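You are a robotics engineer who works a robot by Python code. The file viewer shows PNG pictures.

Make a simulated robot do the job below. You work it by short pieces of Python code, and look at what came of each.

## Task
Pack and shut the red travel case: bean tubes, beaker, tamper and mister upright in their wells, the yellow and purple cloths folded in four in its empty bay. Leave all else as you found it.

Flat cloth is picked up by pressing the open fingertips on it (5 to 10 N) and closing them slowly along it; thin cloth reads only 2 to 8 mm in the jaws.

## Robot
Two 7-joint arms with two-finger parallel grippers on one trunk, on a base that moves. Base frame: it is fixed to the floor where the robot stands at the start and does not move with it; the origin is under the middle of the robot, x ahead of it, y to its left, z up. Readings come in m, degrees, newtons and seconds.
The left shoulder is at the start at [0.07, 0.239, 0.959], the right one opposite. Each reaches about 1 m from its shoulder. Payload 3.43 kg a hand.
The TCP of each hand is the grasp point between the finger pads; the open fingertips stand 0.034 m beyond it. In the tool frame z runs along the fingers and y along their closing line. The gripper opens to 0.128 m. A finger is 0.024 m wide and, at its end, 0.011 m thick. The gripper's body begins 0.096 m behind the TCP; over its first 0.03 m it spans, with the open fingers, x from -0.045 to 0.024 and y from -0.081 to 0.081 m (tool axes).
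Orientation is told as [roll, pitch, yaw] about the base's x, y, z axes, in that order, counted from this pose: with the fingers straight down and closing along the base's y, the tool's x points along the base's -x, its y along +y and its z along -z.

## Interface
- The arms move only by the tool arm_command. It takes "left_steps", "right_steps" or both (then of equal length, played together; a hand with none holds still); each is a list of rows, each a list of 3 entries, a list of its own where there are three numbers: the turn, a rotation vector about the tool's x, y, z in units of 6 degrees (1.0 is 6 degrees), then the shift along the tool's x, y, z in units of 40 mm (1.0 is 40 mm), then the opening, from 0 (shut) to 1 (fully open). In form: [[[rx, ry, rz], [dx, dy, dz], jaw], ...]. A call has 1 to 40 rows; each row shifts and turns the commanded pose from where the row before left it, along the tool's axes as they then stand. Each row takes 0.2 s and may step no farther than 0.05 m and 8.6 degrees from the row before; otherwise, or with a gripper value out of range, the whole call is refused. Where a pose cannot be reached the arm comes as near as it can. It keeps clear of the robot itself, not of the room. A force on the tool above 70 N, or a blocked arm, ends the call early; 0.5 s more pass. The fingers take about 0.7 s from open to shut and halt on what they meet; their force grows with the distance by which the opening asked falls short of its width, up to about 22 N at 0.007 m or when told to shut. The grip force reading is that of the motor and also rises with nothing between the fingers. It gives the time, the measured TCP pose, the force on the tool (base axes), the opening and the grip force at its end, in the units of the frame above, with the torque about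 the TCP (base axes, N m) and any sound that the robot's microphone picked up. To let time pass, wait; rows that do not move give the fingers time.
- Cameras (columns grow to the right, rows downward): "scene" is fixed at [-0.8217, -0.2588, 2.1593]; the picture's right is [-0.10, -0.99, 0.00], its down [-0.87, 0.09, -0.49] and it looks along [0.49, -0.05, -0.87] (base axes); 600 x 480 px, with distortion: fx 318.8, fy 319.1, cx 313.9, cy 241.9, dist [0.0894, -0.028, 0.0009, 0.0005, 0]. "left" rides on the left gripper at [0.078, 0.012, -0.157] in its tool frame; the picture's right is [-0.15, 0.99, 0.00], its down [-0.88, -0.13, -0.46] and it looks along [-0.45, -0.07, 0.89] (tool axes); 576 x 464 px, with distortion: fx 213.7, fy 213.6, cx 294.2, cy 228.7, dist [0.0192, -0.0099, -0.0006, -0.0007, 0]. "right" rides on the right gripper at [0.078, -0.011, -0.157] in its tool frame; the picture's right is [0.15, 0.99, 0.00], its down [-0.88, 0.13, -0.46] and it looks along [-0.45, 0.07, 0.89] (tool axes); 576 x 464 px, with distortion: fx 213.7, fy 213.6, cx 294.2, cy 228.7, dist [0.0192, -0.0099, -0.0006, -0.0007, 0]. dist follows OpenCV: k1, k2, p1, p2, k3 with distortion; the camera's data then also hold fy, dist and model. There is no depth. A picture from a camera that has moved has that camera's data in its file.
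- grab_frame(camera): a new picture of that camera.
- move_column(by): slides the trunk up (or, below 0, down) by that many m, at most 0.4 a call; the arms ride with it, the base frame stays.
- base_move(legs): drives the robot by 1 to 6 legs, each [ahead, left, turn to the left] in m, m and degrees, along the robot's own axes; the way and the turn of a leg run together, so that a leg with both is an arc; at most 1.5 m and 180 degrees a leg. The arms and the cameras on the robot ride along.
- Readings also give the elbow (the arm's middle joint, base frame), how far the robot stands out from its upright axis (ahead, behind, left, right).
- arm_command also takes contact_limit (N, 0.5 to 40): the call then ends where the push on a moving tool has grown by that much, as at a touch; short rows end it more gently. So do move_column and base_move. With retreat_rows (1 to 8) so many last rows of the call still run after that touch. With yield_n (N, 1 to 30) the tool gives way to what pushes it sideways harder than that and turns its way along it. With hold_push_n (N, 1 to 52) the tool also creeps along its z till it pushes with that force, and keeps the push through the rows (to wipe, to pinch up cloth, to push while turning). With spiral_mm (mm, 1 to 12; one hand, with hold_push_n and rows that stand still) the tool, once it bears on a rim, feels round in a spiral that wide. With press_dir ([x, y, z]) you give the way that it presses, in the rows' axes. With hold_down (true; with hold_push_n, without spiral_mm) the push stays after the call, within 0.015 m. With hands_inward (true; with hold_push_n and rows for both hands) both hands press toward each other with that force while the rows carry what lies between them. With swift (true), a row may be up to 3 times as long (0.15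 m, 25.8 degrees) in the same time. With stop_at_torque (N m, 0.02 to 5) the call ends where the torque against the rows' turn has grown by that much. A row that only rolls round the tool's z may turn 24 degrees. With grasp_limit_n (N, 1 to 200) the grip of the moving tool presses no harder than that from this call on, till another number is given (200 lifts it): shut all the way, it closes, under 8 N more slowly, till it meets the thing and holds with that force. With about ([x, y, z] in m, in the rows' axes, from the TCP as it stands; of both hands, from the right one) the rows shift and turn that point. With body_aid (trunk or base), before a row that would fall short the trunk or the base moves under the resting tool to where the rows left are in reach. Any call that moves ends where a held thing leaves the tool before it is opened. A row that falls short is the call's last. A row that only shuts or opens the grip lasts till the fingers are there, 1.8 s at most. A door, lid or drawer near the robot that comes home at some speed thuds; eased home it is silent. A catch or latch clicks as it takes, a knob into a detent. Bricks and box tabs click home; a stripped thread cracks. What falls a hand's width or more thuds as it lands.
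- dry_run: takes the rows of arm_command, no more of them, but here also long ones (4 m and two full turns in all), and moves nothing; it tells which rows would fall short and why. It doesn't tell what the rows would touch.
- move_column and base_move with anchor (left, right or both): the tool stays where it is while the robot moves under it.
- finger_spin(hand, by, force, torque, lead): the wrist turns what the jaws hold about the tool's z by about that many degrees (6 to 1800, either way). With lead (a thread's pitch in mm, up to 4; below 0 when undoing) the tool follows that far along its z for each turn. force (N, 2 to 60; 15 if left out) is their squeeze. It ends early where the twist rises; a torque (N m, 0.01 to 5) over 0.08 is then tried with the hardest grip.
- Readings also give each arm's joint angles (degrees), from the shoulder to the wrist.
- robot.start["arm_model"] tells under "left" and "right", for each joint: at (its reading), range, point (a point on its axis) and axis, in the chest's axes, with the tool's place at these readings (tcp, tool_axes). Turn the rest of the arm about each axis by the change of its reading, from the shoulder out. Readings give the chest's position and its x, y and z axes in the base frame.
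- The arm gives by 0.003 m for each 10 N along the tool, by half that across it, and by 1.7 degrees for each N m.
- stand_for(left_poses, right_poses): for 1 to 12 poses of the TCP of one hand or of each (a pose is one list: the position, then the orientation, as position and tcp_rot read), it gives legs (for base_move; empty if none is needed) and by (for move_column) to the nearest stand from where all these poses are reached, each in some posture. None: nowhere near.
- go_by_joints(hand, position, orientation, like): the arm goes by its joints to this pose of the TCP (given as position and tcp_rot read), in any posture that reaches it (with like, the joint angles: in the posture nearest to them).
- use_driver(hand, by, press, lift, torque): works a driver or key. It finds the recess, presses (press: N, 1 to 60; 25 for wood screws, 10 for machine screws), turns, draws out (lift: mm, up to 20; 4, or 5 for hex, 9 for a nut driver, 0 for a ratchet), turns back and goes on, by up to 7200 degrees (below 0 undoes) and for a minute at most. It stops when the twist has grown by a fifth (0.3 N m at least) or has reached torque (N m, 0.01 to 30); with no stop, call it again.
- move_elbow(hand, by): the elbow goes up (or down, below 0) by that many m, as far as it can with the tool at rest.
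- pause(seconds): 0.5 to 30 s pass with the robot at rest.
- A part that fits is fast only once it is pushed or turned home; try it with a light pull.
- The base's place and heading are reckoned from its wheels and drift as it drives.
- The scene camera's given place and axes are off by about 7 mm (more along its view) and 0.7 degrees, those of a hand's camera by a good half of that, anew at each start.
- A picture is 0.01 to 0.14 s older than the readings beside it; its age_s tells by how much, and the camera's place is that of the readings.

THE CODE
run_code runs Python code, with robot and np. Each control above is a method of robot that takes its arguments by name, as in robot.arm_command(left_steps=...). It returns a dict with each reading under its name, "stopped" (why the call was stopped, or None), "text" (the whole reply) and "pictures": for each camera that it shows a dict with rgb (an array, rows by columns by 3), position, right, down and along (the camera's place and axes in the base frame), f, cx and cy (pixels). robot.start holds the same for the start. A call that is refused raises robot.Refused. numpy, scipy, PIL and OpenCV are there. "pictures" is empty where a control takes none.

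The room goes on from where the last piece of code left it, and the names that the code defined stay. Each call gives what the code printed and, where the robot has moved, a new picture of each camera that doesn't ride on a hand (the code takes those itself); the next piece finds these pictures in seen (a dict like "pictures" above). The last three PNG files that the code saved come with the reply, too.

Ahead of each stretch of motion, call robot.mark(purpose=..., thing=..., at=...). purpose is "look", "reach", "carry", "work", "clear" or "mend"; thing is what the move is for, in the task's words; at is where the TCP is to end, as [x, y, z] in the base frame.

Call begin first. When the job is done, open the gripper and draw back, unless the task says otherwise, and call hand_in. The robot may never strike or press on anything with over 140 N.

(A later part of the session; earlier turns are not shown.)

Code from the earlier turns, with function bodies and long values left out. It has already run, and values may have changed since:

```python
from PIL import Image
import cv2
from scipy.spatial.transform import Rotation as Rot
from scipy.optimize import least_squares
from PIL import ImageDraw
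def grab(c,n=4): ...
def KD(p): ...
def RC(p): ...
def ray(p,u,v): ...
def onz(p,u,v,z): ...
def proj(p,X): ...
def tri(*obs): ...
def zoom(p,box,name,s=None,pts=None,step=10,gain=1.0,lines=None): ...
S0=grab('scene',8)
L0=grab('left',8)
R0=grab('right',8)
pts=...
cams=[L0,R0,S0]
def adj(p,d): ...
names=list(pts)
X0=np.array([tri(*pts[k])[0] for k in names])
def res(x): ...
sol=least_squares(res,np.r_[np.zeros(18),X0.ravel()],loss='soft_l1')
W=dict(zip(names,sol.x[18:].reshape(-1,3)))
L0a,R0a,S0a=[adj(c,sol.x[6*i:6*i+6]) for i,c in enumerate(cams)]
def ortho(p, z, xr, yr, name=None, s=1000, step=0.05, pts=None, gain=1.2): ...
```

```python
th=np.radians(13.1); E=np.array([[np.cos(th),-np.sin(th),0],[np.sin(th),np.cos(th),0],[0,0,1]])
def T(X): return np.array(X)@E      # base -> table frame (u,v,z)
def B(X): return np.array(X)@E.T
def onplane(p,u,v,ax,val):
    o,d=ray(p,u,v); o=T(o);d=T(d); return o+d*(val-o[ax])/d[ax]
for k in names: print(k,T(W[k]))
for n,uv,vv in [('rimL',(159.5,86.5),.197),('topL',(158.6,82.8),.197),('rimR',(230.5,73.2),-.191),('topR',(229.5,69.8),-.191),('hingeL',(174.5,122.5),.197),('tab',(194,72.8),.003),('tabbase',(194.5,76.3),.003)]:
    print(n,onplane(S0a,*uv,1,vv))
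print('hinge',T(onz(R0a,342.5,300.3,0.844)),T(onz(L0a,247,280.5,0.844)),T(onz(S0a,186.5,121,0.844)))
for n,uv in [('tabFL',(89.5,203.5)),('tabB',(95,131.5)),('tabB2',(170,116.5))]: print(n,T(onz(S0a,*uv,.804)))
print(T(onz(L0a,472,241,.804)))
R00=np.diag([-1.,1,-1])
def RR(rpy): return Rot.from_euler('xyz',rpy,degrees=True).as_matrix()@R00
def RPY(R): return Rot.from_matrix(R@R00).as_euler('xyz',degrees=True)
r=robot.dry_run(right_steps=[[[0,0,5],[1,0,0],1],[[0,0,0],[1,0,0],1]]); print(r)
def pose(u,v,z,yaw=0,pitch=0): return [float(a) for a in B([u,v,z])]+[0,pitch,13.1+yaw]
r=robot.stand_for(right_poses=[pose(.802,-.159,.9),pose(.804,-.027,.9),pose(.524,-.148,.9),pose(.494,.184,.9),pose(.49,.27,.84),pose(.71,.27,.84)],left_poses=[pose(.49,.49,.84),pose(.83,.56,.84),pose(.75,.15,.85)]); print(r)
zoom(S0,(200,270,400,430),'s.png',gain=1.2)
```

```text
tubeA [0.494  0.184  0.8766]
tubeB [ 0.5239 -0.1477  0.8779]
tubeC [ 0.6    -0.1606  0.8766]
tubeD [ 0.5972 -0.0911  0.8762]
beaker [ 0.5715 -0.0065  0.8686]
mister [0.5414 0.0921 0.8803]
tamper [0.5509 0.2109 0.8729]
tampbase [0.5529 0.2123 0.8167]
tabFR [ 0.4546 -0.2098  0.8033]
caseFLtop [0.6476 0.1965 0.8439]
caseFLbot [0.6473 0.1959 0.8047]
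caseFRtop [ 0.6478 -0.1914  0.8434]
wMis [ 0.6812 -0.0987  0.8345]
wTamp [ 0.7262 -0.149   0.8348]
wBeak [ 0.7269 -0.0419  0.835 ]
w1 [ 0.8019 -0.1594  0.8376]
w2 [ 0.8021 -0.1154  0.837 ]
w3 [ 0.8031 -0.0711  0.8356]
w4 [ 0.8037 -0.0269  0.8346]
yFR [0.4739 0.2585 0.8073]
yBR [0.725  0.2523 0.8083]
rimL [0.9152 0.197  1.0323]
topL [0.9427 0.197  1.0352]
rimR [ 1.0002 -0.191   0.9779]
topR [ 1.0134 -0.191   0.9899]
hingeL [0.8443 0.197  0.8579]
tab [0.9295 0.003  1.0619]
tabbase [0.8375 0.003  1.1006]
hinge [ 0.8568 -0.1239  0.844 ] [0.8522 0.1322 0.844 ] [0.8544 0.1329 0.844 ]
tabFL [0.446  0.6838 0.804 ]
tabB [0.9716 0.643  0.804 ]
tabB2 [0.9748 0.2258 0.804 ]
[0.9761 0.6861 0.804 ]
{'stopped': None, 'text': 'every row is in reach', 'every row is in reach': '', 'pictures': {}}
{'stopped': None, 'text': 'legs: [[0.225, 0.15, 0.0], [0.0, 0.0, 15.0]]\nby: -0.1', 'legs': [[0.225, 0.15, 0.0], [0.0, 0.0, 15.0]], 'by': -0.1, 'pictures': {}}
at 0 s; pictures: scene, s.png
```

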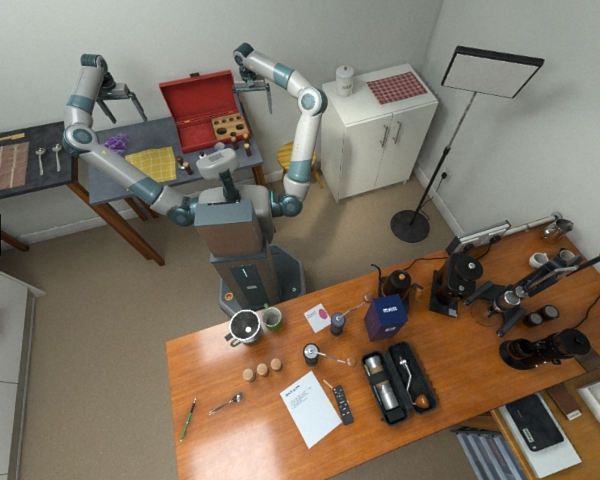

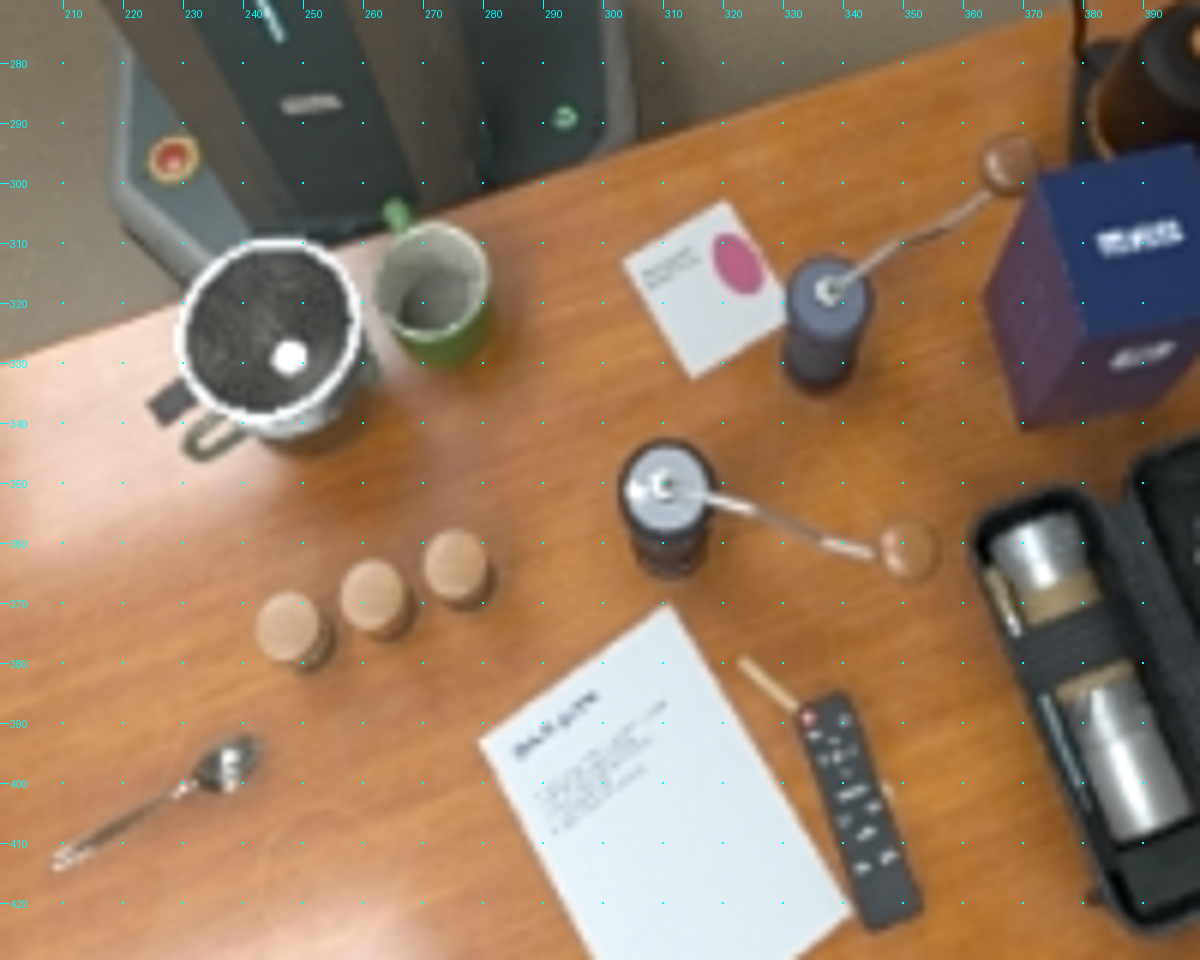

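```python
AM=robot.start['arm_model']
def fk(h,q):
    m=AM[h]; R=np.eye(3); t=np.zeros(3); P=[]
    for i in range(7):
        a=np.array(m['axis'][i]);a=a/np.linalg.norm(a); p=np.array(m['point'][i]); P.append(R@p+t)
        Ri=Rot.from_rotvec(a*np.radians(q[i]-m['at'][i])).as_matrix()
        t=R@(p-Ri@p)+t; R=R@Ri
    return R@np.array(m['tcp'])+t, R@np.array(m['tool_axes']).T, np.array(P)
def ik(h,p,R,q0,w=0.0005):
    lo,hi=np.array(AM[h]['range']).T
    def f(q):
        a,b,_=fk(h,q); return np.r_[(a-p)*10,Rot.from_matrix(b@R.T).as_rotvec(),w*np.radians(q-q0)*10]
    s=least_squares(f,np.clip(q0,lo+3.01,hi-3.01),bounds=(lo+3,hi-3)); return s.x,np.linalg.norm(s.fun[:3])/10,np.degrees(np.linalg.norm(s.fun[3:6]))
for h in AM:
    P=np.array(AM[h]['point']); print(h,np.linalg.norm(P[3]-P[1]),np.linalg.norm(P[5]-P[3]),np.linalg.norm(P[5]-AM[h]['tcp']))
tg={'right':[(.802,-.159,.9),(.804,-.027,.92),(.524,-.148,.88),(.494,.184,.88),(.49,.27,.84),(.71,.27,.84),(.75,.1,.85),(.6,.45,.84)],'left':[(.49,.49,.84),(.83,.56,.84),(.75,.15,.85),(.494,.184,.88),(.49,.27,.84)]}
for ur,vr,zc in [(.13,.25,.959),(.16,.22,.959),(.16,.22,1.06)]:
    print(ur,vr,zc)
    for h in tg:
        for t in tg[h]:
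            q,e,a=ik(h,np.array(t)-[ur,vr,zc],R00,np.array(AM[h]['at']))
            print(' ',h,t,q.round(0),round(e,4),round(a,1),(fk(h,q)[2][3]+[ur,vr,zc]).round(2))
```

```text
left 0.4295878140729785 0.3382276747990916 0.23600529655073424
right 0.42968224305875147 0.3381980632706225 0.2360033898061636
0.13 0.25 0.959
  right (0.802, -0.159, 0.9) [ 128.   41. -132.   74.  -60.   85. -159.] 0.0 0.0 [ 0.48 -0.25  1.15]
  right (0.804, -0.027, 0.92) [ 128.   31. -128.   78.  -55.   83. -146.] 0.0 0.0 [ 0.51 -0.19  1.18]
  right (0.524, -0.148, 0.88) [ 148.   73. -128.  129.  -67.   95. -128.] 0.0 0.0 [ 0.29 -0.39  1.08]
  right (0.494, 0.184, 0.88) [ 145.   19. -121.  132.  -50.   55.  -94.] 0.0 0.0 [ 0.45 -0.1   1.29]
  right (0.49, 0.27, 0.84) [ 143.    3. -121.  127.  -48.   46.  -90.] 0.0 0.0 [0.47 0.01 1.29]
  right (0.71, 0.27, 0.84) [ 126.    6. -124.   91.  -51.   66. -115.] 0.0 0.0 [ 0.56 -0.01  1.2 ]
  right (0.75, 0.1, 0.85) [ 126.   24. -127.   94.  -57.   71. -127.] 0.0 0.0 [ 0.53 -0.14  1.18]
  right (0.6, 0.45, 0.84) [ 131.  -16. -119.   86.  -41.   62. -102.] 0.0 0.0 [0.51 0.15 1.21]
  left (0.49, 0.49, 0.84) [-29. 138.  37. 141. 121. -59.  69.] 0.0023 2.9 [0.38 0.76 1.24]
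  left (0.83, 0.56, 0.84) [-63. 144.  58.  76. 115. -81.  33.] 0.0007 1.0 [0.53 0.72 1.11]
  left (0.75, 0.15, 0.85) [-63. 144.  64. 117.  94. -21.  83.] 0.1008 51.9 [0.53 0.72 1.11]
  left (0.494, 0.184, 0.88) [-63. 144.  81. 138. 105. -39. 102.] 0.0456 40.1 [0.52 0.71 1.12]
  left (0.49, 0.27, 0.84) [-63. 144.  80. 140. 107. -55. 101.] 0.0205 23.1 [0.52 0.71 1.12]
0.16 0.22 0.959
  right (0.802, -0.159, 0.9) [ 130.   43. -131.   83.  -60.   83. -152.] 0.0 0.0 [ 0.49 -0.29  1.16]
  right (0.804, -0.027, 0.92) [ 130.   31. -127.   85.  -55.   81. -140.] 0.0 0.0 [ 0.53 -0.22  1.19]
  right (0.524, -0.148, 0.88) [ 149.   72. -127.  136.  -64.   93. -121.] 0.0 0.0 [ 0.32 -0.42  1.09]
  right (0.494, 0.184, 0.88) [ 148.   13. -119.  134.  -46.   51.  -92.] 0.0 0.0 [ 0.46 -0.09  1.31]
  right (0.49, 0.27, 0.84) [ 147.   -2. -119.  127.  -43.   42.  -89.] 0.0 0.0 [0.47 0.03 1.31]
  right (0.71, 0.27, 0.84) [ 127.    3. -123.   93.  -50.   64. -110.] 0.0 0.0 [ 0.58 -0.01  1.21]
  right (0.75, 0.1, 0.85) [ 128.   22. -127.   99.  -56.   68. -121.] 0.0 0.0 [ 0.56 -0.16  1.19]
  right (0.6, 0.45, 0.84) [ 133.  -20. -117.   85.  -39.   61. -100.] 0.0 0.0 [0.53 0.15 1.22]
  left (0.49, 0.49, 0.84) [-32. 127.  43. 141. 123. -72.  67.] 0.0073 8.6 [0.39 0.79 1.18]
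  left (0.83, 0.56, 0.84) [-53. 144.  42.  82. 124. -73.  28.] 0.0 0.0 [0.53 0.69 1.16]
  left (0.75, 0.15, 0.85) [-63. 144.  66. 119.  98. -27.  82.] 0.0725 46.8 [0.56 0.69 1.11]
  left (0.494, 0.184, 0.88) [-63. 144.  85. 141. 108. -46. 104.] 0.0345 34.5 [0.55 0.68 1.12]
  left (0.49, 0.27, 0.84) [-63. 144.  82. 141. 113. -61. 101.] 0.0154 17.7 [0.55 0.68 1.12]
0.16 0.22 1.06
  right (0.802, -0.159, 0.9) [ 124.   44. -134.   89.  -65.   73. -149.] 0.0 0.0 [ 0.51 -0.3   1.22]
  right (0.804, -0.027, 0.92) [ 123.   33. -130.   91.  -61.   71. -136.] 0.0 0.0 [ 0.55 -0.23  1.25]
  right (0.524, -0.148, 0.88) [ 138.   74. -134.  141.  -80.   83. -119.] 0.0001 0.1 [ 0.34 -0.43  1.15]
  right (0.494, 0.184, 0.88) [ 130.   11. -118.  139.  -73.   50.  -68.] 0.0 0.0 [ 0.56 -0.07  1.32]
  right (0.49, 0.27, 0.84) [ 126.   -4. -118.  130.  -74.   46.  -62.] 0.0 0.0 [0.58 0.03 1.3 ]
  right (0.71, 0.27, 0.84) [ 119.    1. -127.   96.  -58.   55. -105.] 0.0 0.0 [0.61 0.   1.25]
  right (0.75, 0.1, 0.85) [ 119.   21. -130.  102.  -65.   60. -116.] 0.0 0.0 [ 0.59 -0.15  1.24]
  right (0.6, 0.45, 0.84) [ 119.  -20. -117.   88.  -56.   58.  -89.] 0.0 0.0 [0.58 0.15 1.24]
  left (0.49, 0.49, 0.84) [-52. 127.  44. 141. 108. -67.  72.] 0.01 13.1 [0.46 0.79 1.21]
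  left (0.83, 0.56, 0.84) [-61. 144.  39.  85. 120. -63.  31.] 0.0 0.0 [0.55 0.69 1.21]
  left (0.75, 0.15, 0.85) [-63. 144.  54. 122.  86. -18.  88.] 0.1091 45.9 [0.56 0.69 1.21]
  left (0.494, 0.184, 0.88) [-63. 144.  64. 141. 104. -31.  94.] 0.0559 37.3 [0.56 0.69 1.21]
  left (0.49, 0.27, 0.84) [-63. 144.  59. 141. 105. -41.  91.] 0.029 24.9 [0.56 0.69 1.21]
at 0 s; pictures: none, as the robot has not moved
```

```python
robot.mark(purpose="reach",thing="bean tubes",at=[float(a) for a in B([.65,.125,1.134])])
r=robot.base_move(legs=[[0.112,0.252,13.0]]); print(r['text']); ST=r
L1=grab('left');R1=grab('right');S1=grab('scene')
Image.fromarray(L1['rgb']).resize((1152,928),Image.LANCZOS).save('l.png')
Image.fromarray(R1['rgb']).resize((1152,928),Image.LANCZOS).save('r.png')
```

```text
t: 2.6
left_position: [0.5013, 0.8531, 1.107]
left_tcp_rot: [0.0, 0.1, 12.8]
left_force: [0.2, 0.0, 0.1]
left_moment: [0.0, 0.05, -0.01]
left_finger_gap: 0.1278
left_gripper_force: 0.1
left_joint angles: [-20.9, 137.1, 31.6, 74.5, 131.8, -102.1, 11.1]
left_elbow: [0.174, 0.8181, 1.253]
right_position: [0.6035, 0.2649, 1.1343]
right_tcp_rot: [-0.1, 0.1, 12.6]
right_force: [0.4, -0.1, 0.7]
right_moment: [0.04, 0.06, 0.01]
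right_finger_gap: 0.1278
right_gripper_force: 0.0
right_joint angles: [149.2, 21.5, -116.5, 84.6, -37.2, 97.3, -126.7]
right_elbow: [0.447, -0.031, 1.303]
trunk travel left (down, up): [-0.439, 0.501]
robot x, y, heading: [0.0811, 0.2671, 13.0]
stands out: [0.58, 0.3, 0.6, 0.45]
chest position: [0.084, 0.2665, 0.9587]
chest axes: [[0.9755, 0.2201, -0.0031], [-0.2201, 0.9755, -0.0008], [0.0029, 0.0015, 1.0]]
at 3 s; pictures: scene, l.png, r.png
```

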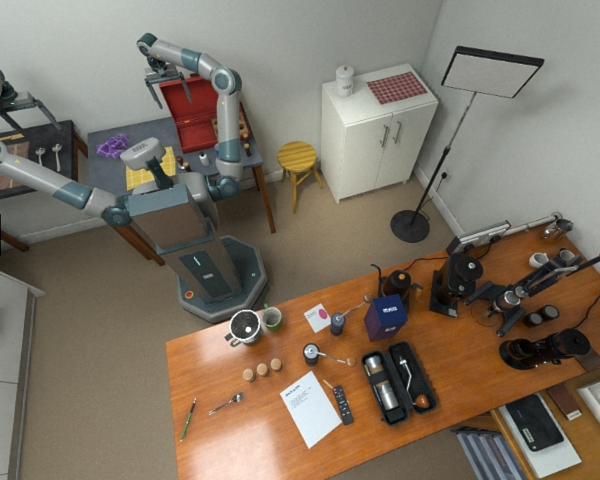

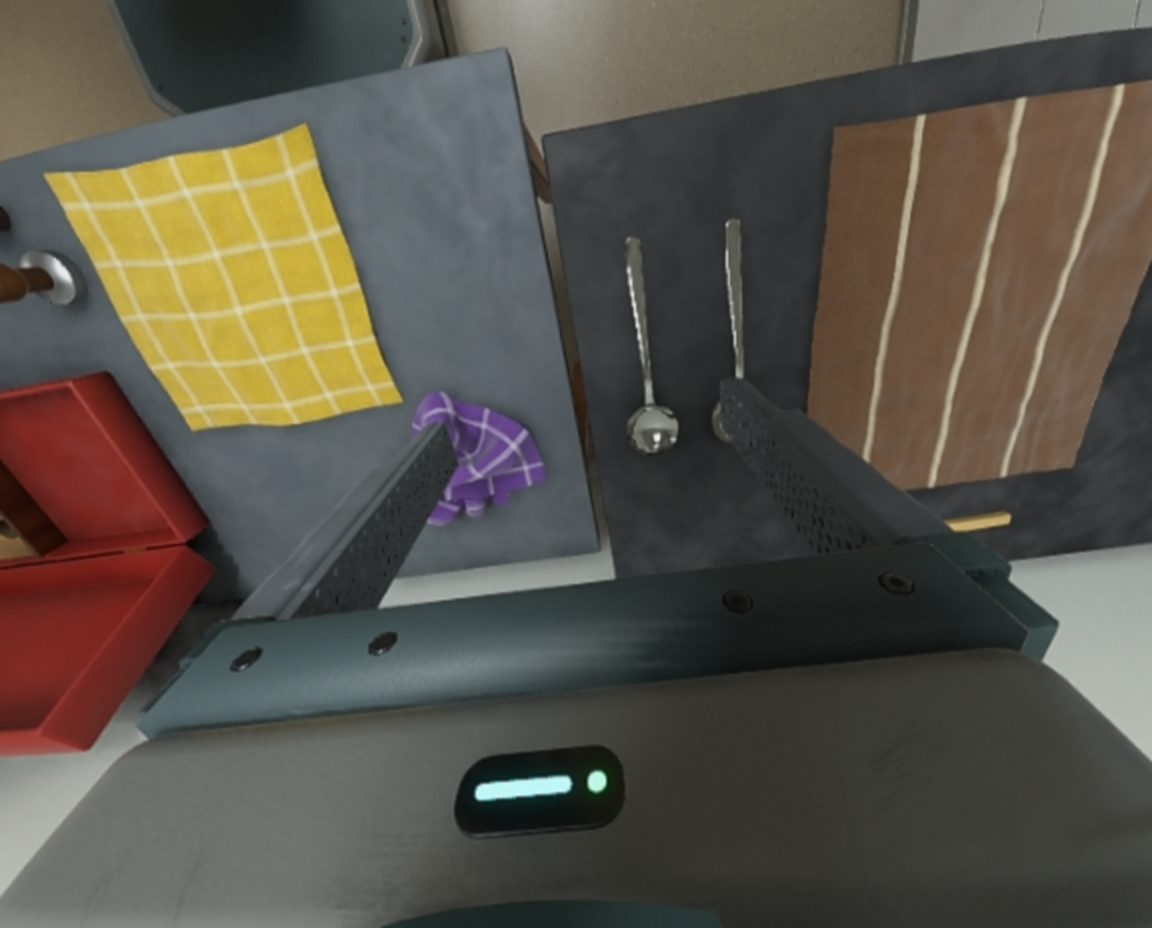

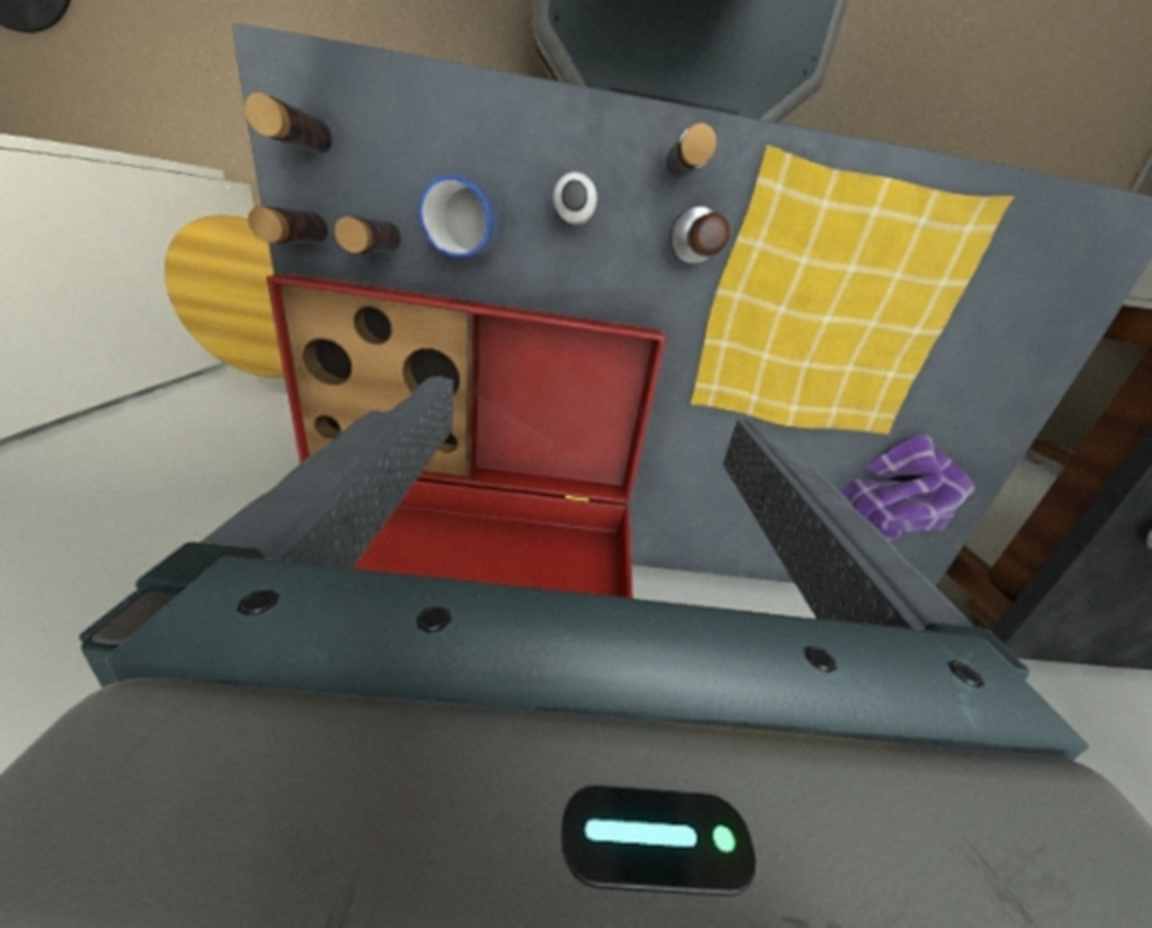

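```python
from scipy.spatial.transform import Slerp
from scipy.ndimage import map_coordinates, gaussian_filter
JW=0.128
CMD={}; JAW={'left':0.128,'right':0.128}
def TR(rpy): return Rot.from_euler('xyz',rpy,degrees=True).as_matrix()@R00   # in table frame
def meas(h): return T(ST[h+'_position']), E.T@RR(ST[h+'_tcp_rot'])
def sync(h=None):
    for k in ([h] if h else ['left','right']): CMD[k]=meas(k)
sync()
def asR(r): return r if np.shape(r)==(3,3) else TR(r)
def dense(h,wps,blend=0.03):
    p0,R0_=CMD[h]; Ps=[np.array(p0)];Rs=[R0_];Js=[JAW[h]]
    for w in wps:
        Ps.append(np.array(w[0],float)); Rs.append(Rs[-1] if len(w)<2 or w[1] is None else asR(w[1])); Js.append(Js[-1] if len(w)<3 or w[2] is None else w[2])
    n=len(Ps)-1; s=np.linspace(0,n,n*100+1); Ps=np.array(Ps)
    P=np.stack([np.interp(s,range(n+1),Ps[:,k]) for k in range(3)],1)
    Ls=np.linalg.norm(np.diff(Ps,axis=0),axis=1)
    for i in range(1,n):
        b=min(blend,Ls[i-1]*.5,Ls[i]*.5)
        if b<1e-4: continue
        fa,fb=b/Ls[i-1],b/Ls[i]; A=Ps[i]+(Ps[i-1]-Ps[i])*fa; C=Ps[i]+(Ps[i+1]-Ps[i])*fb
        m=(s>=i-fa)&(s<=i+fb); t=np.where(s[m]<i,.5*(s[m]-(i-fa))/fa,.5+.5*(s[m]-i)/fb)[:,None]
        P[m]=(1-t)**2*A+2*t*(1-t)*Ps[i]+t*t*C
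    Rr=Slerp(range(n+1),Rot.from_matrix(np.array(Rs)))(s); J=np.interp(s,range(n+1),Js)
    return s,P,Rr,J
def plan(paths,v=0.036,w=7.0,blend=0.03,n=None,ease=True):
    D={h:dense(h,wp,blend) for h,wp in paths.items()}; C={}
    for h,(s,P,Rr,J) in D.items():
        c=np.maximum.reduce([np.linalg.norm(np.diff(P,axis=0),axis=1)/v,np.degrees((Rr[:-1].inv()*Rr[1:]).magnitude())/w,np.abs(np.diff(J))/0.035])+1e-9
        C[h]=c
    same=len(set(len(c) for c in C.values()))==1
    if same:
        cm=np.max(list(C.values()),0); C={h:cm for h in C}
    tot=max(c.sum() for c in C.values())
    N=n or max(2,int(np.ceil(tot+(1.6 if ease else 0))))
    wt=np.ones(N)
    if ease and N>=4: wt[0]=.45;wt[1]=.85;wt[-2]=.75;wt[-1]=.35
    f=np.cumsum(wt)/wt.sum(); out={}
    for h,(s,P,Rr,J) in D.items():
        cs=np.r_[0,np.cumsum(C[h])]; si=np.interp(f*cs[-1],cs,s); si[-1]=s[-1]
        Pi=np.stack([np.interp(si,s,P[:,k]) for k in range(3)],1); Ri=Slerp(s,Rr)(si).as_matrix(); Ji=np.interp(si,s,J)
        out[h]=list(zip(Pi,Ri,Ji))
    return out
def torows(h,seq):
    p,R=CMD[h]; rows=[]
    for q,Q,j in seq:
        rows.append([[float(a) for a in np.degrees(Rot.from_matrix(R.T@Q).as_rotvec())/6],[float(a) for a in R.T@(q-p)/.04],float(np.clip(j/JW,0,1))]); p,R=q,Q
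    return rows
def show(hs=('left','right')):
    for h in hs:
        p,R=meas(h); print(' ',h,'p',p,'rpy',RPY(R).round(1),'F',T(ST[h+'_force']).round(1),'M',T(ST[h+'_moment']).round(2),'gap',ST[h+'_finger_gap'],'gf',ST[h+'_gripper_force'],'q',np.round(ST[h+'_joint angles']).astype(int),'elb',T(ST[h+'_elbow']).round(2))
STD=set(ST.keys())
def upd(r,hs=('left','right'),quiet=False):
    global ST; ST=r
    ex={k:v for k,v in r.items() if k not in STD}
    if r['stopped'] or ex: print('STOP',r['stopped'],ex)
    if not quiet: show(hs)
def play(seqs,quiet=False,**kw):
    rows={h+'_steps':torows(h,s) for h,s in seqs.items()}
    r=robot.arm_command(**rows,**kw); upd(r,list(seqs),quiet)
    for h,s in seqs.items():
        JAW[h]=s[-1][2]
        if r['stopped'] or 'hold_push_n' in kw or 'yield_n' in kw: sync(h)
        else:
            CMD[h]=(s[-1][0],s[-1][1])
            e=np.linalg.norm(meas(h)[0]-s[-1][0])
            if e>0.004: print('OFF',h,meas(h)[0]-s[-1][0]); sync(h)
    return r
def dry(seqs): 
    t=robot.dry_run(**{h+'_steps':torows(h,s) for h,s in seqs.items()})['text']; return t
def go(paths,v=0.036,w=7.0,blend=0.03,n=None,ease=True,hold=0,check=True,quiet=False,**kw):
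    s=plan(paths,v,w,blend,n,ease)
    for h in s: s[h]=s[h]+[s[h][-1]]*hold
    if check:
        t=dry(s)
        if 'every row is in reach' not in t: raise RuntimeError(t)
    return play(s,quiet,**kw)
def jaw(js,n=1,quiet=False,**kw):
    return play({h:[(CMD[h][0],CMD[h][1],JAW[h]+(j-JAW[h])*(i+1)/n) for i in range(n)] for h,j in js.items()},quiet,**kw)
def mark(purpose,thing,at): robot.mark(purpose=purpose,thing=thing,at=[round(float(a),4) for a in B(at)])
# pictures in table frame
def tp(p):
    q=dict(p)
    for k in ['position','right','down','along']: q[k]=T(p[k])
    return q
HE={'left':np.zeros(6),'right':np.zeros(6)}
def cal(p,d):   # correction in the camera's own axes
    q=dict(p); R=RC(p); q['position']=np.array(p['position'])+R@d[:3]; R=R@Rot.from_rotvec(d[3:]).as_matrix(); q['right'],q['down'],q['along']=R.T; return q
def shot(h,n=4):
    p=tp(grab(h,n)); p['h']=h; p['tool']=meas(h); p['gap']=ST[h+'_finger_gap']; return p
def C_(p): return cal(p,HE[p['h']])
for nm,h in [('L0','left'),('R0','right'),('L1','left'),('R1','right')]:
    q=tp(globals()[nm]); q['h']=h; globals()[nm+'t']=q
for q,h in [(L1t,'left'),(R1t,'right')]: q['tool']=meas(h); q['gap']=.1278
def circ(c,r,n=48):
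    a=np.linspace(0,2*np.pi,n,endpoint=False); return np.array(c)+r*np.stack([np.cos(a),np.sin(a),0*a],1)
OB={'tubeA':[.494,.184,.877,.0135],'tubeB':[.524,-.148,.877,.0135],'tubeC':[.6,-.1606,.877,.0135],'tubeD':[.597,-.091,.877,.0135],'beaker':[.5715,-.0065,.869,.029],
'mister':[.5414,.092,.880,.009],'tampbase':[.553,.212,.815,.023],'wMis':[.681,-.0987,.835,.0185],'wTamp':[.726,-.149,.835,.0245],'wBeak':[.727,-.042,.835,.03],
'w1':[.803,-.1594,.835,.014],'w2':[.803,-.1154,.835,.014],'w3':[.803,-.0711,.835,.014],'w4':[.803,-.027,.835,.014]}
def over(p,box,name,keys=None,**k):
    zoom(p,box,name,lines=[proj(p,np.r_[circ(o[:3],o[3]),circ(o[:3],o[3])[:1]]) for kk,o in OB.items() if keys is None or kk in keys],**k)
over(R1t,(110,35,380,260),'r.png',gain=1.3)
zoom(R1t,(110,35,250,165),'r2.png',gain=1.3)
zoom(R1t,(260,50,380,150),'r3.png',gain=1.3)
```

```text
at 3 s; pictures: r.png, r2.png, r3.png
```

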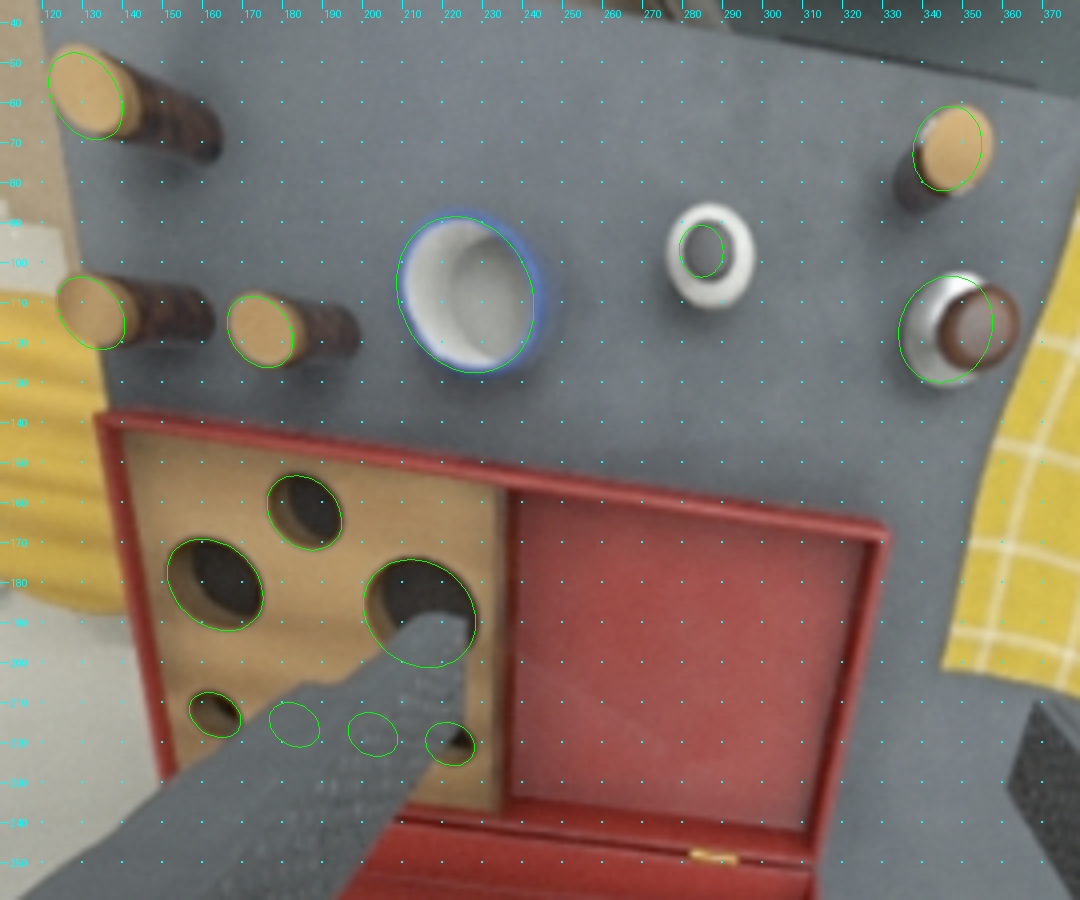

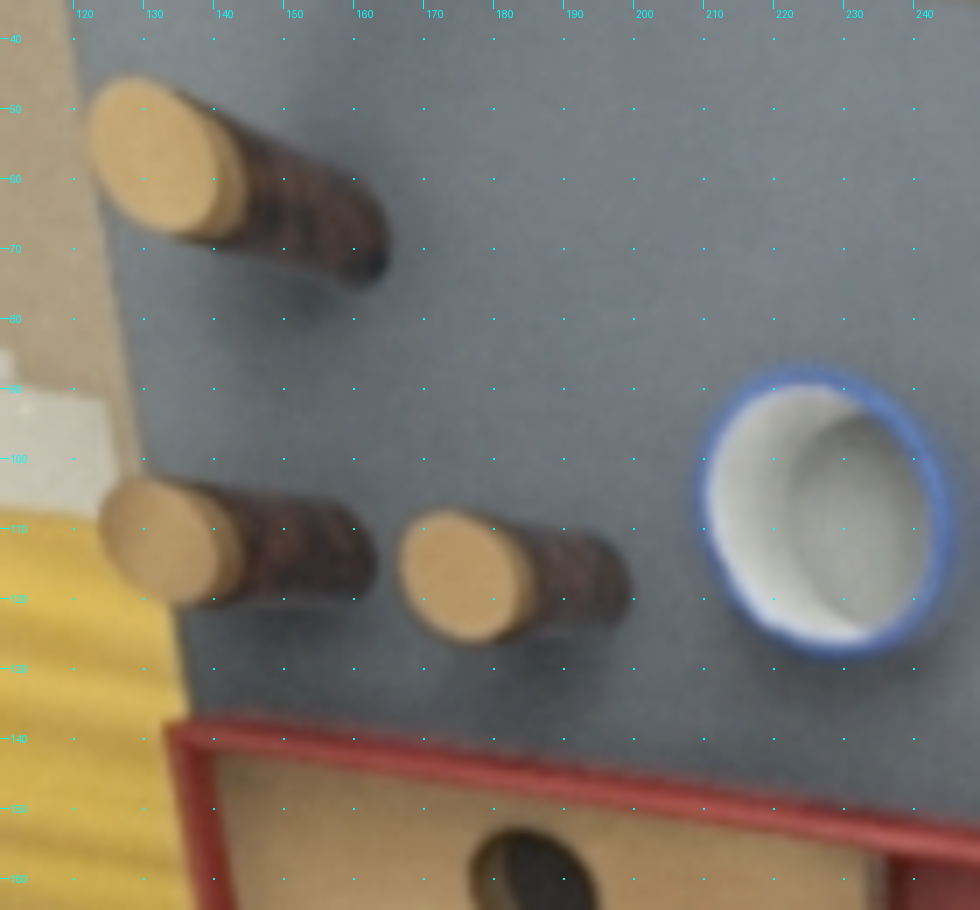

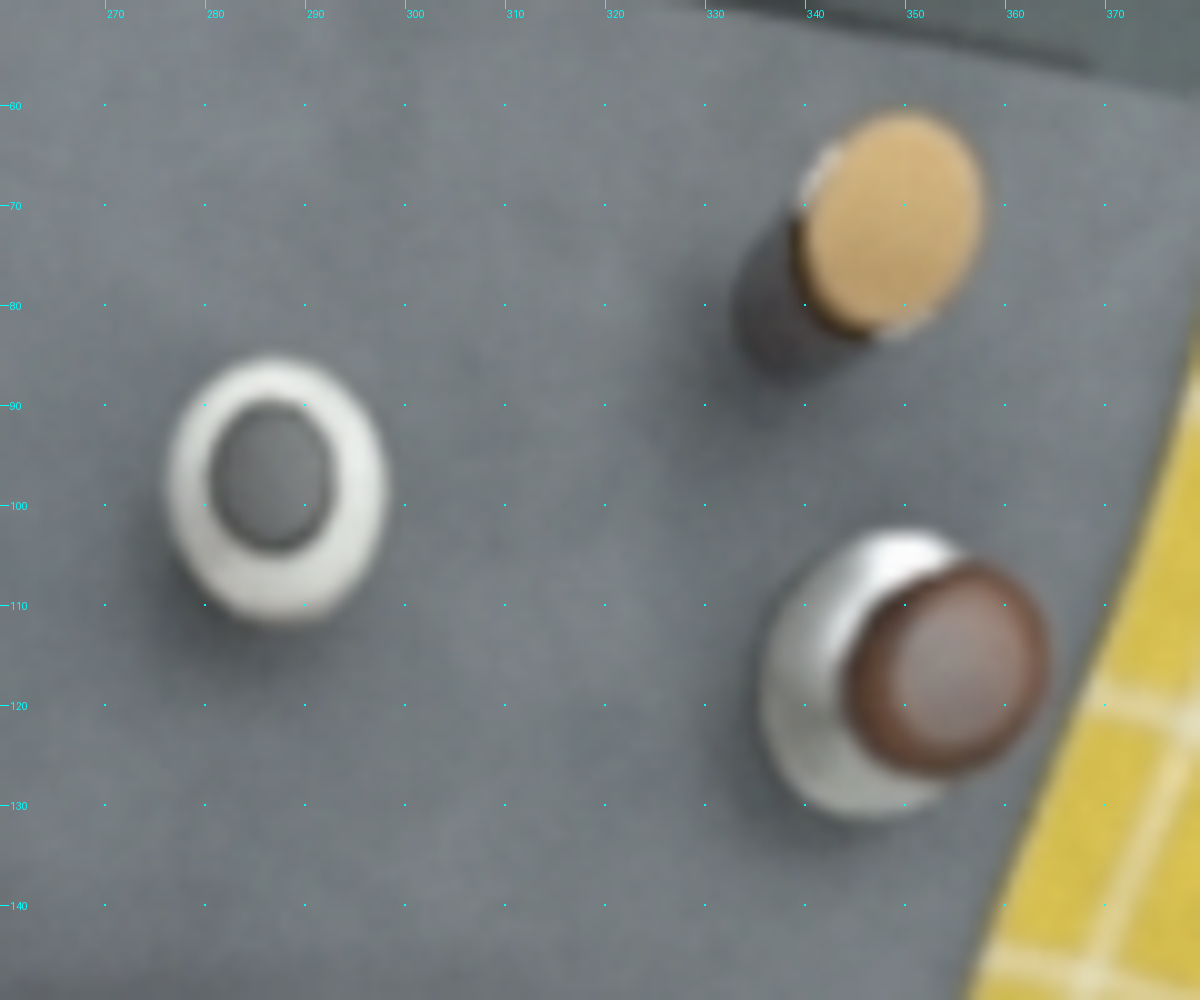

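```python
mark('reach','bean tube',[.494,.186,.955])
go({'right':[([.494,.186,1.0],[0,0,0],.05),([.494,.186,.955],None,.05)]})
R2=shot('right')
Image.fromarray(R2['rgb']).resize((1152,928),Image.LANCZOS).save('r.png')
over(R2,(220,110,380,290),'r2.png',gain=1.3)
over(R2,(0,100,220,330),'r3.png',gain=1.3)
```

```text
STOP None {"right joints allow a turn about the tool's z of": [300.0, -110.0]}
  right p [0.493  0.1854 0.9561] rpy [-0.   0.2 -0.1] F [-0.3 -0.1  0.7] M [ 0.03 -0.06  0.  ] gap 0.05 gf 0.1 q [ 150   21 -113  126  -40   66  -98] elb [ 0.42 -0.13  1.31]
at 6 s; pictures: scene, r.png, r2.png, r3.png
```

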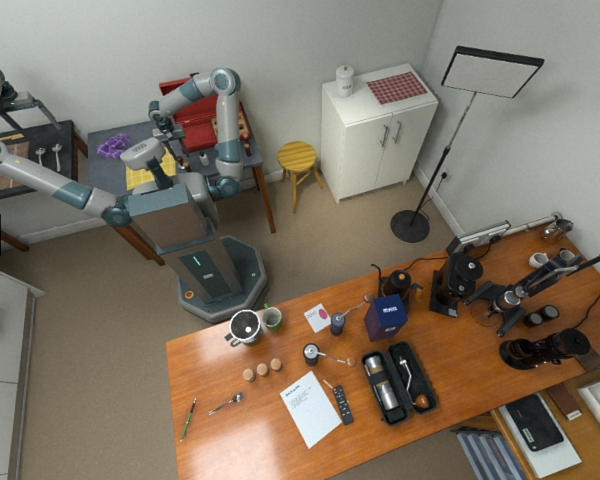

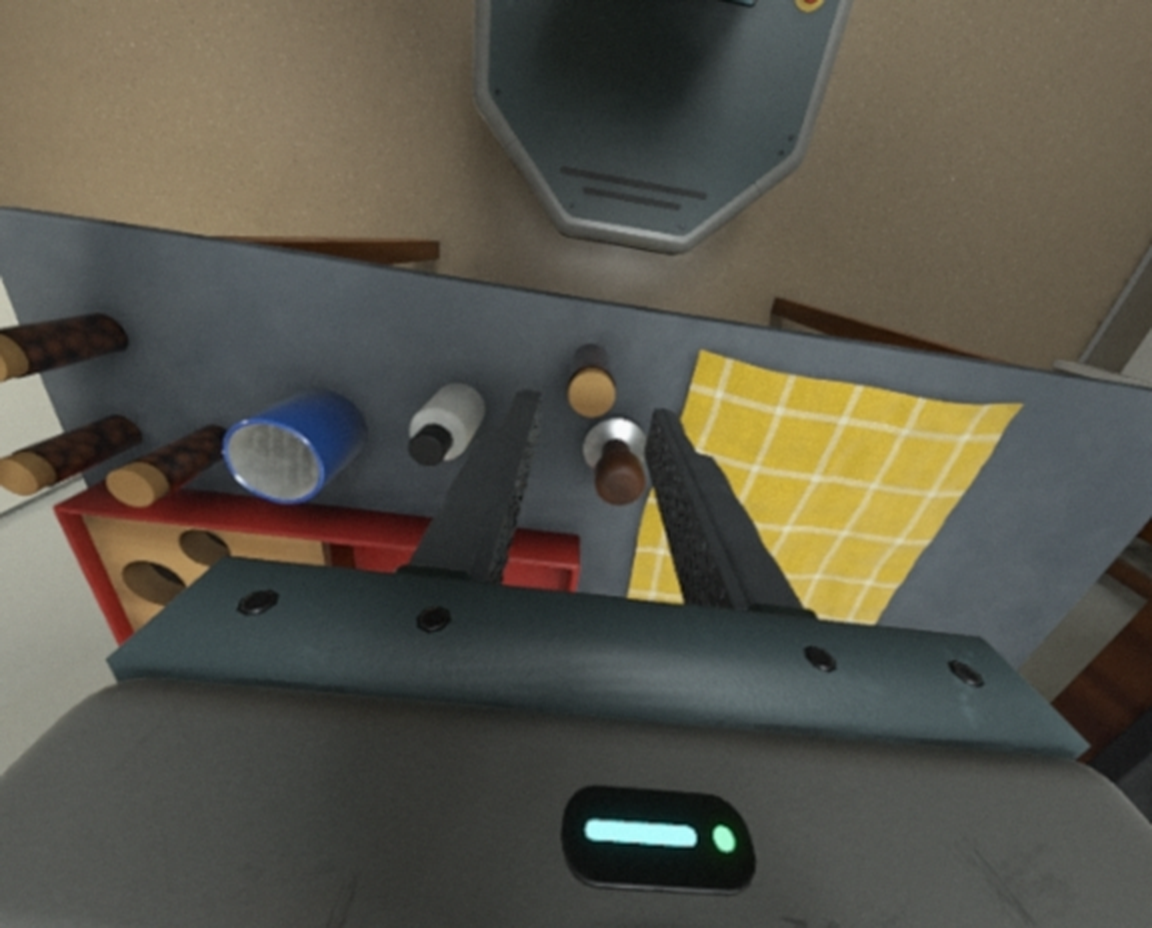

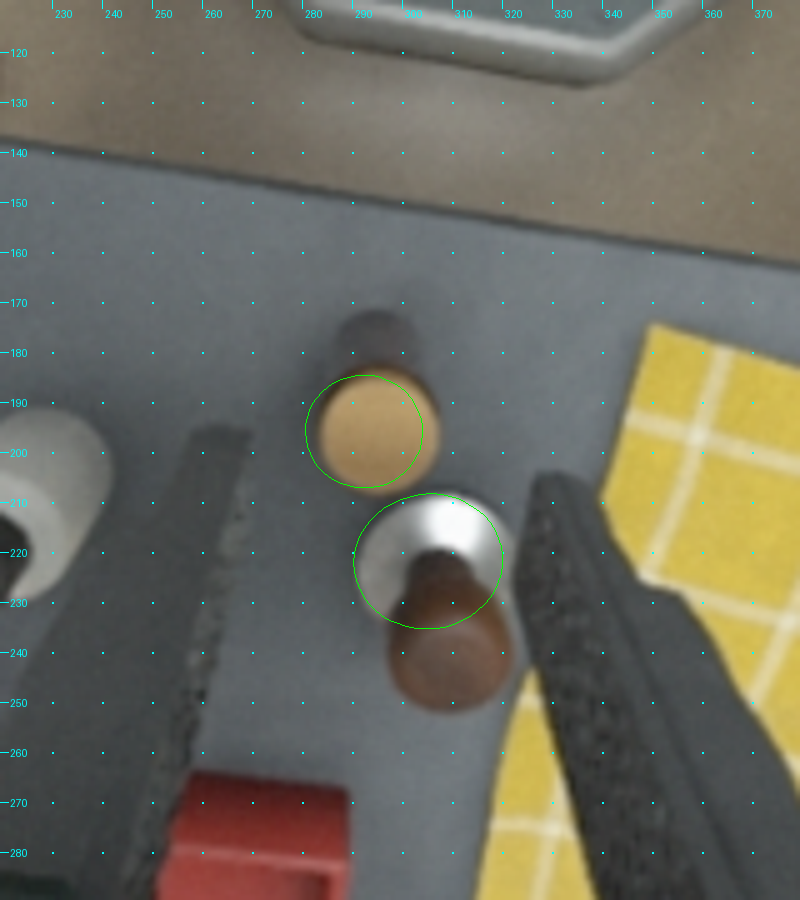

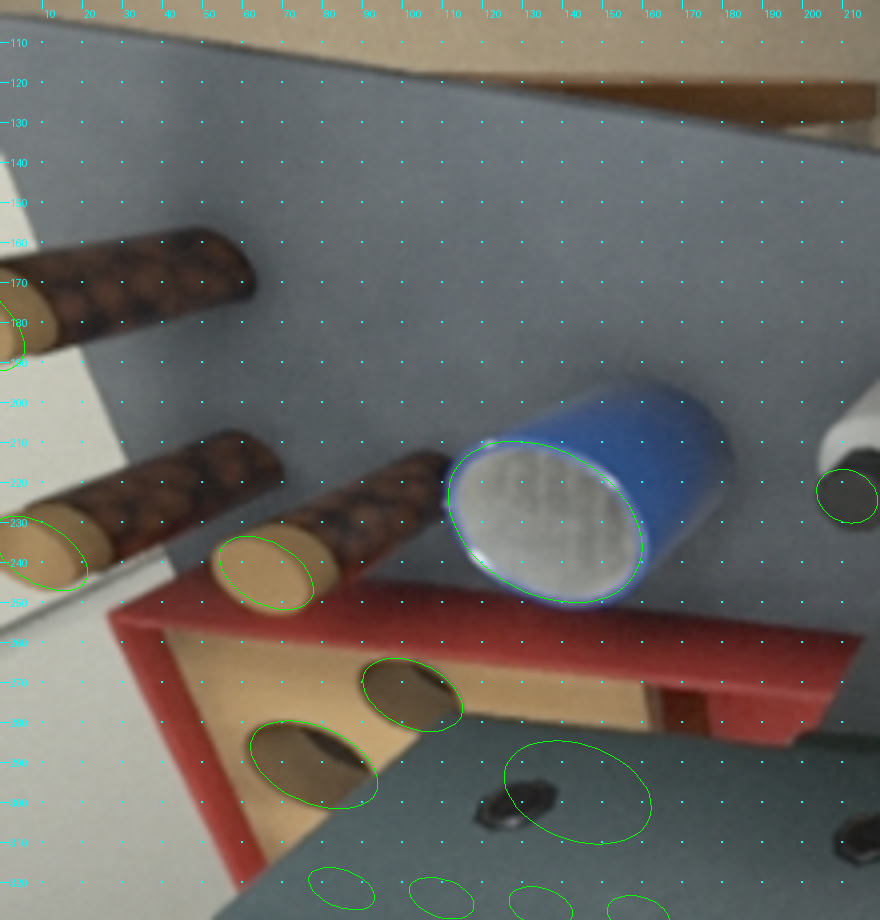

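```python
def fitc(p,o,win=0.004,n=72,pol=0,chan=None,it=2,fixr=False,amask=None):
    c=np.array(o[:2],float); r0=o[3]; z=o[2]; img=p['rgb'].astype(float)
    for k in range(it):
        a=np.linspace(0,2*np.pi,n,endpoint=False); rr=r0+np.linspace(-win,win,41)
        if amask is not None: a=a[amask(np.degrees(a))]
        X=np.stack([c[0]+np.outer(np.cos(a),rr),c[1]+np.outer(np.sin(a),rr),np.full((len(a),41),z)],-1)
        uv=proj(p,X.reshape(-1,3)); pr=np.stack([map_coordinates(img[...,j],[uv[:,1],uv[:,0]],order=3,mode='nearest') for j in range(3)],-1).reshape(len(a),41,3)
        g=np.gradient(pr,axis=1)
        g=np.linalg.norm(g,axis=-1) if chan is None else g@np.array(chan,float)
        i=g[:,2:-2].argmax(1)+2; ok=(i>2)&(i<38)&(uv.reshape(len(a),41,2)[:,:,0].min(1)>1)
        Pp=X[np.arange(len(a)),i,:2][ok]
        f=lambda x:np.linalg.norm(Pp-x[:2],axis=1)-(o[3] if fixr else x[2])
        s=least_squares(f,np.r_[c,r0],loss='cauchy',f_scale=0.0003); c=s.x[:2]; r0=s.x[2]; win=max(win*.6,.002)
    return np.r_[c,z,r0],float(np.mean(np.abs(s.fun)<.0006)*len(Pp)/n)
OB['tubeA'][1]=.187; OB['beaker'][3]=.028
OBS={}
def addc(nm,p,keys,**k):
    for kk in keys:
        q=C_(p); o,qq=fitc(q,OB[kk],**k); print(nm,kk,o,round(qq,2))
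        if qq>.4: OBS.setdefault(kk,{})[nm]=proj(q,o[:3])[0]
PIC={'R0':R0t,'R1':R1t,'R2':R2,'L0':L0t,'L1':L1t}
ck=dict(chan=(-1,-.3,.6)); wk=dict(chan=(1,.6,0)); bk=dict(chan=(-1,-.5,0))
addc('R0',R0t,['tubeA','tubeB','tubeC'],**ck); addc('R1',R1t,['tubeA','tubeB','tubeC','tubeD'],**ck); addc('R2',R2,['tubeA','tubeC','tubeD'],**ck); addc('L0',L0t,['tubeA','tubeB','tubeC','tubeD'],**ck)
addc('R0',R0t,['wMis','wTamp','wBeak','w1','w2','w3','w4'],**wk); addc('R1',R1t,['wMis','wTamp','wBeak','w1'],**wk); addc('R2',R2,['wMis','wTamp'],**wk); addc('L0',L0t,['wMis','wTamp'],**wk)
for nm in ['R0','R1','R2','L0']: addc(nm,PIC[nm],['beaker'],**bk)
# cloth grid crossings
def cross(p,X,rad=.009):
    a=np.linspace(-rad,rad,19)
    for it in range(3):
        U,V=np.meshgrid(a,a,indexing='ij'); uv=proj(p,np.stack([X[0]+U,X[1]+V,0*U+X[2]],-1).reshape(-1,3))
        b=map_coordinates(p['rgb'][...,2].astype(float),[uv[:,1],uv[:,0]],order=1).reshape(19,19)
        pu=b.mean(1);pv=b.mean(0); pu=np.maximum(pu-(pu.min()+pu.max())/2,0);pv=np.maximum(pv-(pv.min()+pv.max())/2,0)
        X=np.array([X[0]+pu@a/pu.sum(),X[1]+pv@a/pv.sum(),X[2]])
    return X
G=[]
for i in range(5):
    for j in range(5):
        X=cross(R1t,[.474+.025+.05*i,.257+.025+.05*j,.806],.014); X=cross(R1t,X); G.append(X)
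        k='g%d%d'%(i,j); OB[k]=list(X)+[.002]
        for nm in ['R1','L0','L1','R2']:
            if nm=='R2' and (i>2 or (j==0 and i>0)): continue
            OBS.setdefault(k,{})[nm]=proj(PIC[nm],cross(PIC[nm],X))[0]
zoom(R2,(240,180,360,260),'r.png',gain=1.8,pts=proj(R2,[R2['tool'][0]+R2['tool'][1]@[x,y,.034] for x in (.012,-.012) for y in (.025,-.025,.036,-.036)]))
zoom(R1t,(190,170,390,260),'r2.png',gain=1.5,pts=proj(R1t,[R1t['tool'][0]+R1t['tool'][1]@[x,y,.034] for x in (.012,-.012) for y in (.064,-.064,.075,-.075)]))
zoom(L1t,(190,170,390,260),'l.png',gain=1.5,pts=proj(L1t,[L1t['tool'][0]+L1t['tool'][1]@[x,y,.034] for x in (.012,-.012) for y in (.064,-.064,.075,-.075)]))
```

```text
R0 tubeA [0.4961 0.1899 0.877  0.0134] 0.65
R0 tubeB [ 0.5256 -0.1446  0.877   0.0136] 0.93
R0 tubeC [ 0.6028 -0.1577  0.877   0.0135] 0.88
R1 tubeA [0.4935 0.188  0.877  0.0136] 0.79
R1 tubeB [ 0.5215 -0.1469  0.877   0.0134] 0.94
R1 tubeC [ 0.598  -0.159   0.877   0.0121] 0.58
R1 tubeD [ 0.5959 -0.0898  0.877   0.0136] 0.93
R2 tubeA [0.4944 0.1877 0.877  0.0137] 0.92
R2 tubeC [ 0.601  -0.1604  0.877   0.0131] 0.25
R2 tubeD [ 0.5987 -0.0934  0.877   0.0138] 0.89
L0 tubeA [0.4962 0.1829 0.877  0.0133] 1.0
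L0 tubeB [ 0.5281 -0.1486  0.877   0.0135] 0.92
L0 tubeC [ 0.6043 -0.1607  0.877   0.013 ] 0.89
L0 tubeD [ 0.6014 -0.091   0.877   0.0133] 0.88
R0 wMis [ 0.6833 -0.096   0.835   0.0186] 1.0
R0 wTamp [ 0.7288 -0.1465  0.835   0.0246] 0.94
R0 wBeak [ 0.729  -0.0387  0.835   0.0294] 0.57
R0 w1 [ 0.8058 -0.1564  0.835   0.014 ] 1.0
R0 w2 [ 0.806  -0.1125  0.835   0.014 ] 1.0
R0 w3 [ 0.8061 -0.0684  0.835   0.014 ] 1.0
R0 w4 [ 0.8062 -0.0244  0.835   0.014 ] 1.0
R1 wMis [ 0.68   -0.0982  0.835   0.0188] 1.0
R1 wTamp [ 0.7253 -0.149   0.835   0.0249] 0.99
R1 wBeak [ 0.7256 -0.0404  0.835   0.0302] 0.78
R1 w1 [ 0.8023 -0.1597  0.835   0.0141] 0.97
R2 wMis [ 0.6819 -0.1001  0.835   0.0191] 0.82
R2 wTamp [ 0.7272 -0.1512  0.835   0.025 ] 0.81
L0 wMis [ 0.6842 -0.0972  0.835   0.0186] 0.88
L0 wTamp [ 0.7293 -0.1469  0.835   0.0246] 1.0
R0 beaker [ 0.5728 -0.004   0.869   0.0282] 0.39
R1 beaker [ 0.5708 -0.005   0.869   0.0273] 0.79
R2 beaker [ 0.5705 -0.0069  0.869   0.0291] 0.49
L0 beaker [ 0.5728 -0.0061  0.869   0.03  ] 0.39
at 6 s; pictures: r.png, r2.png, l.png
```

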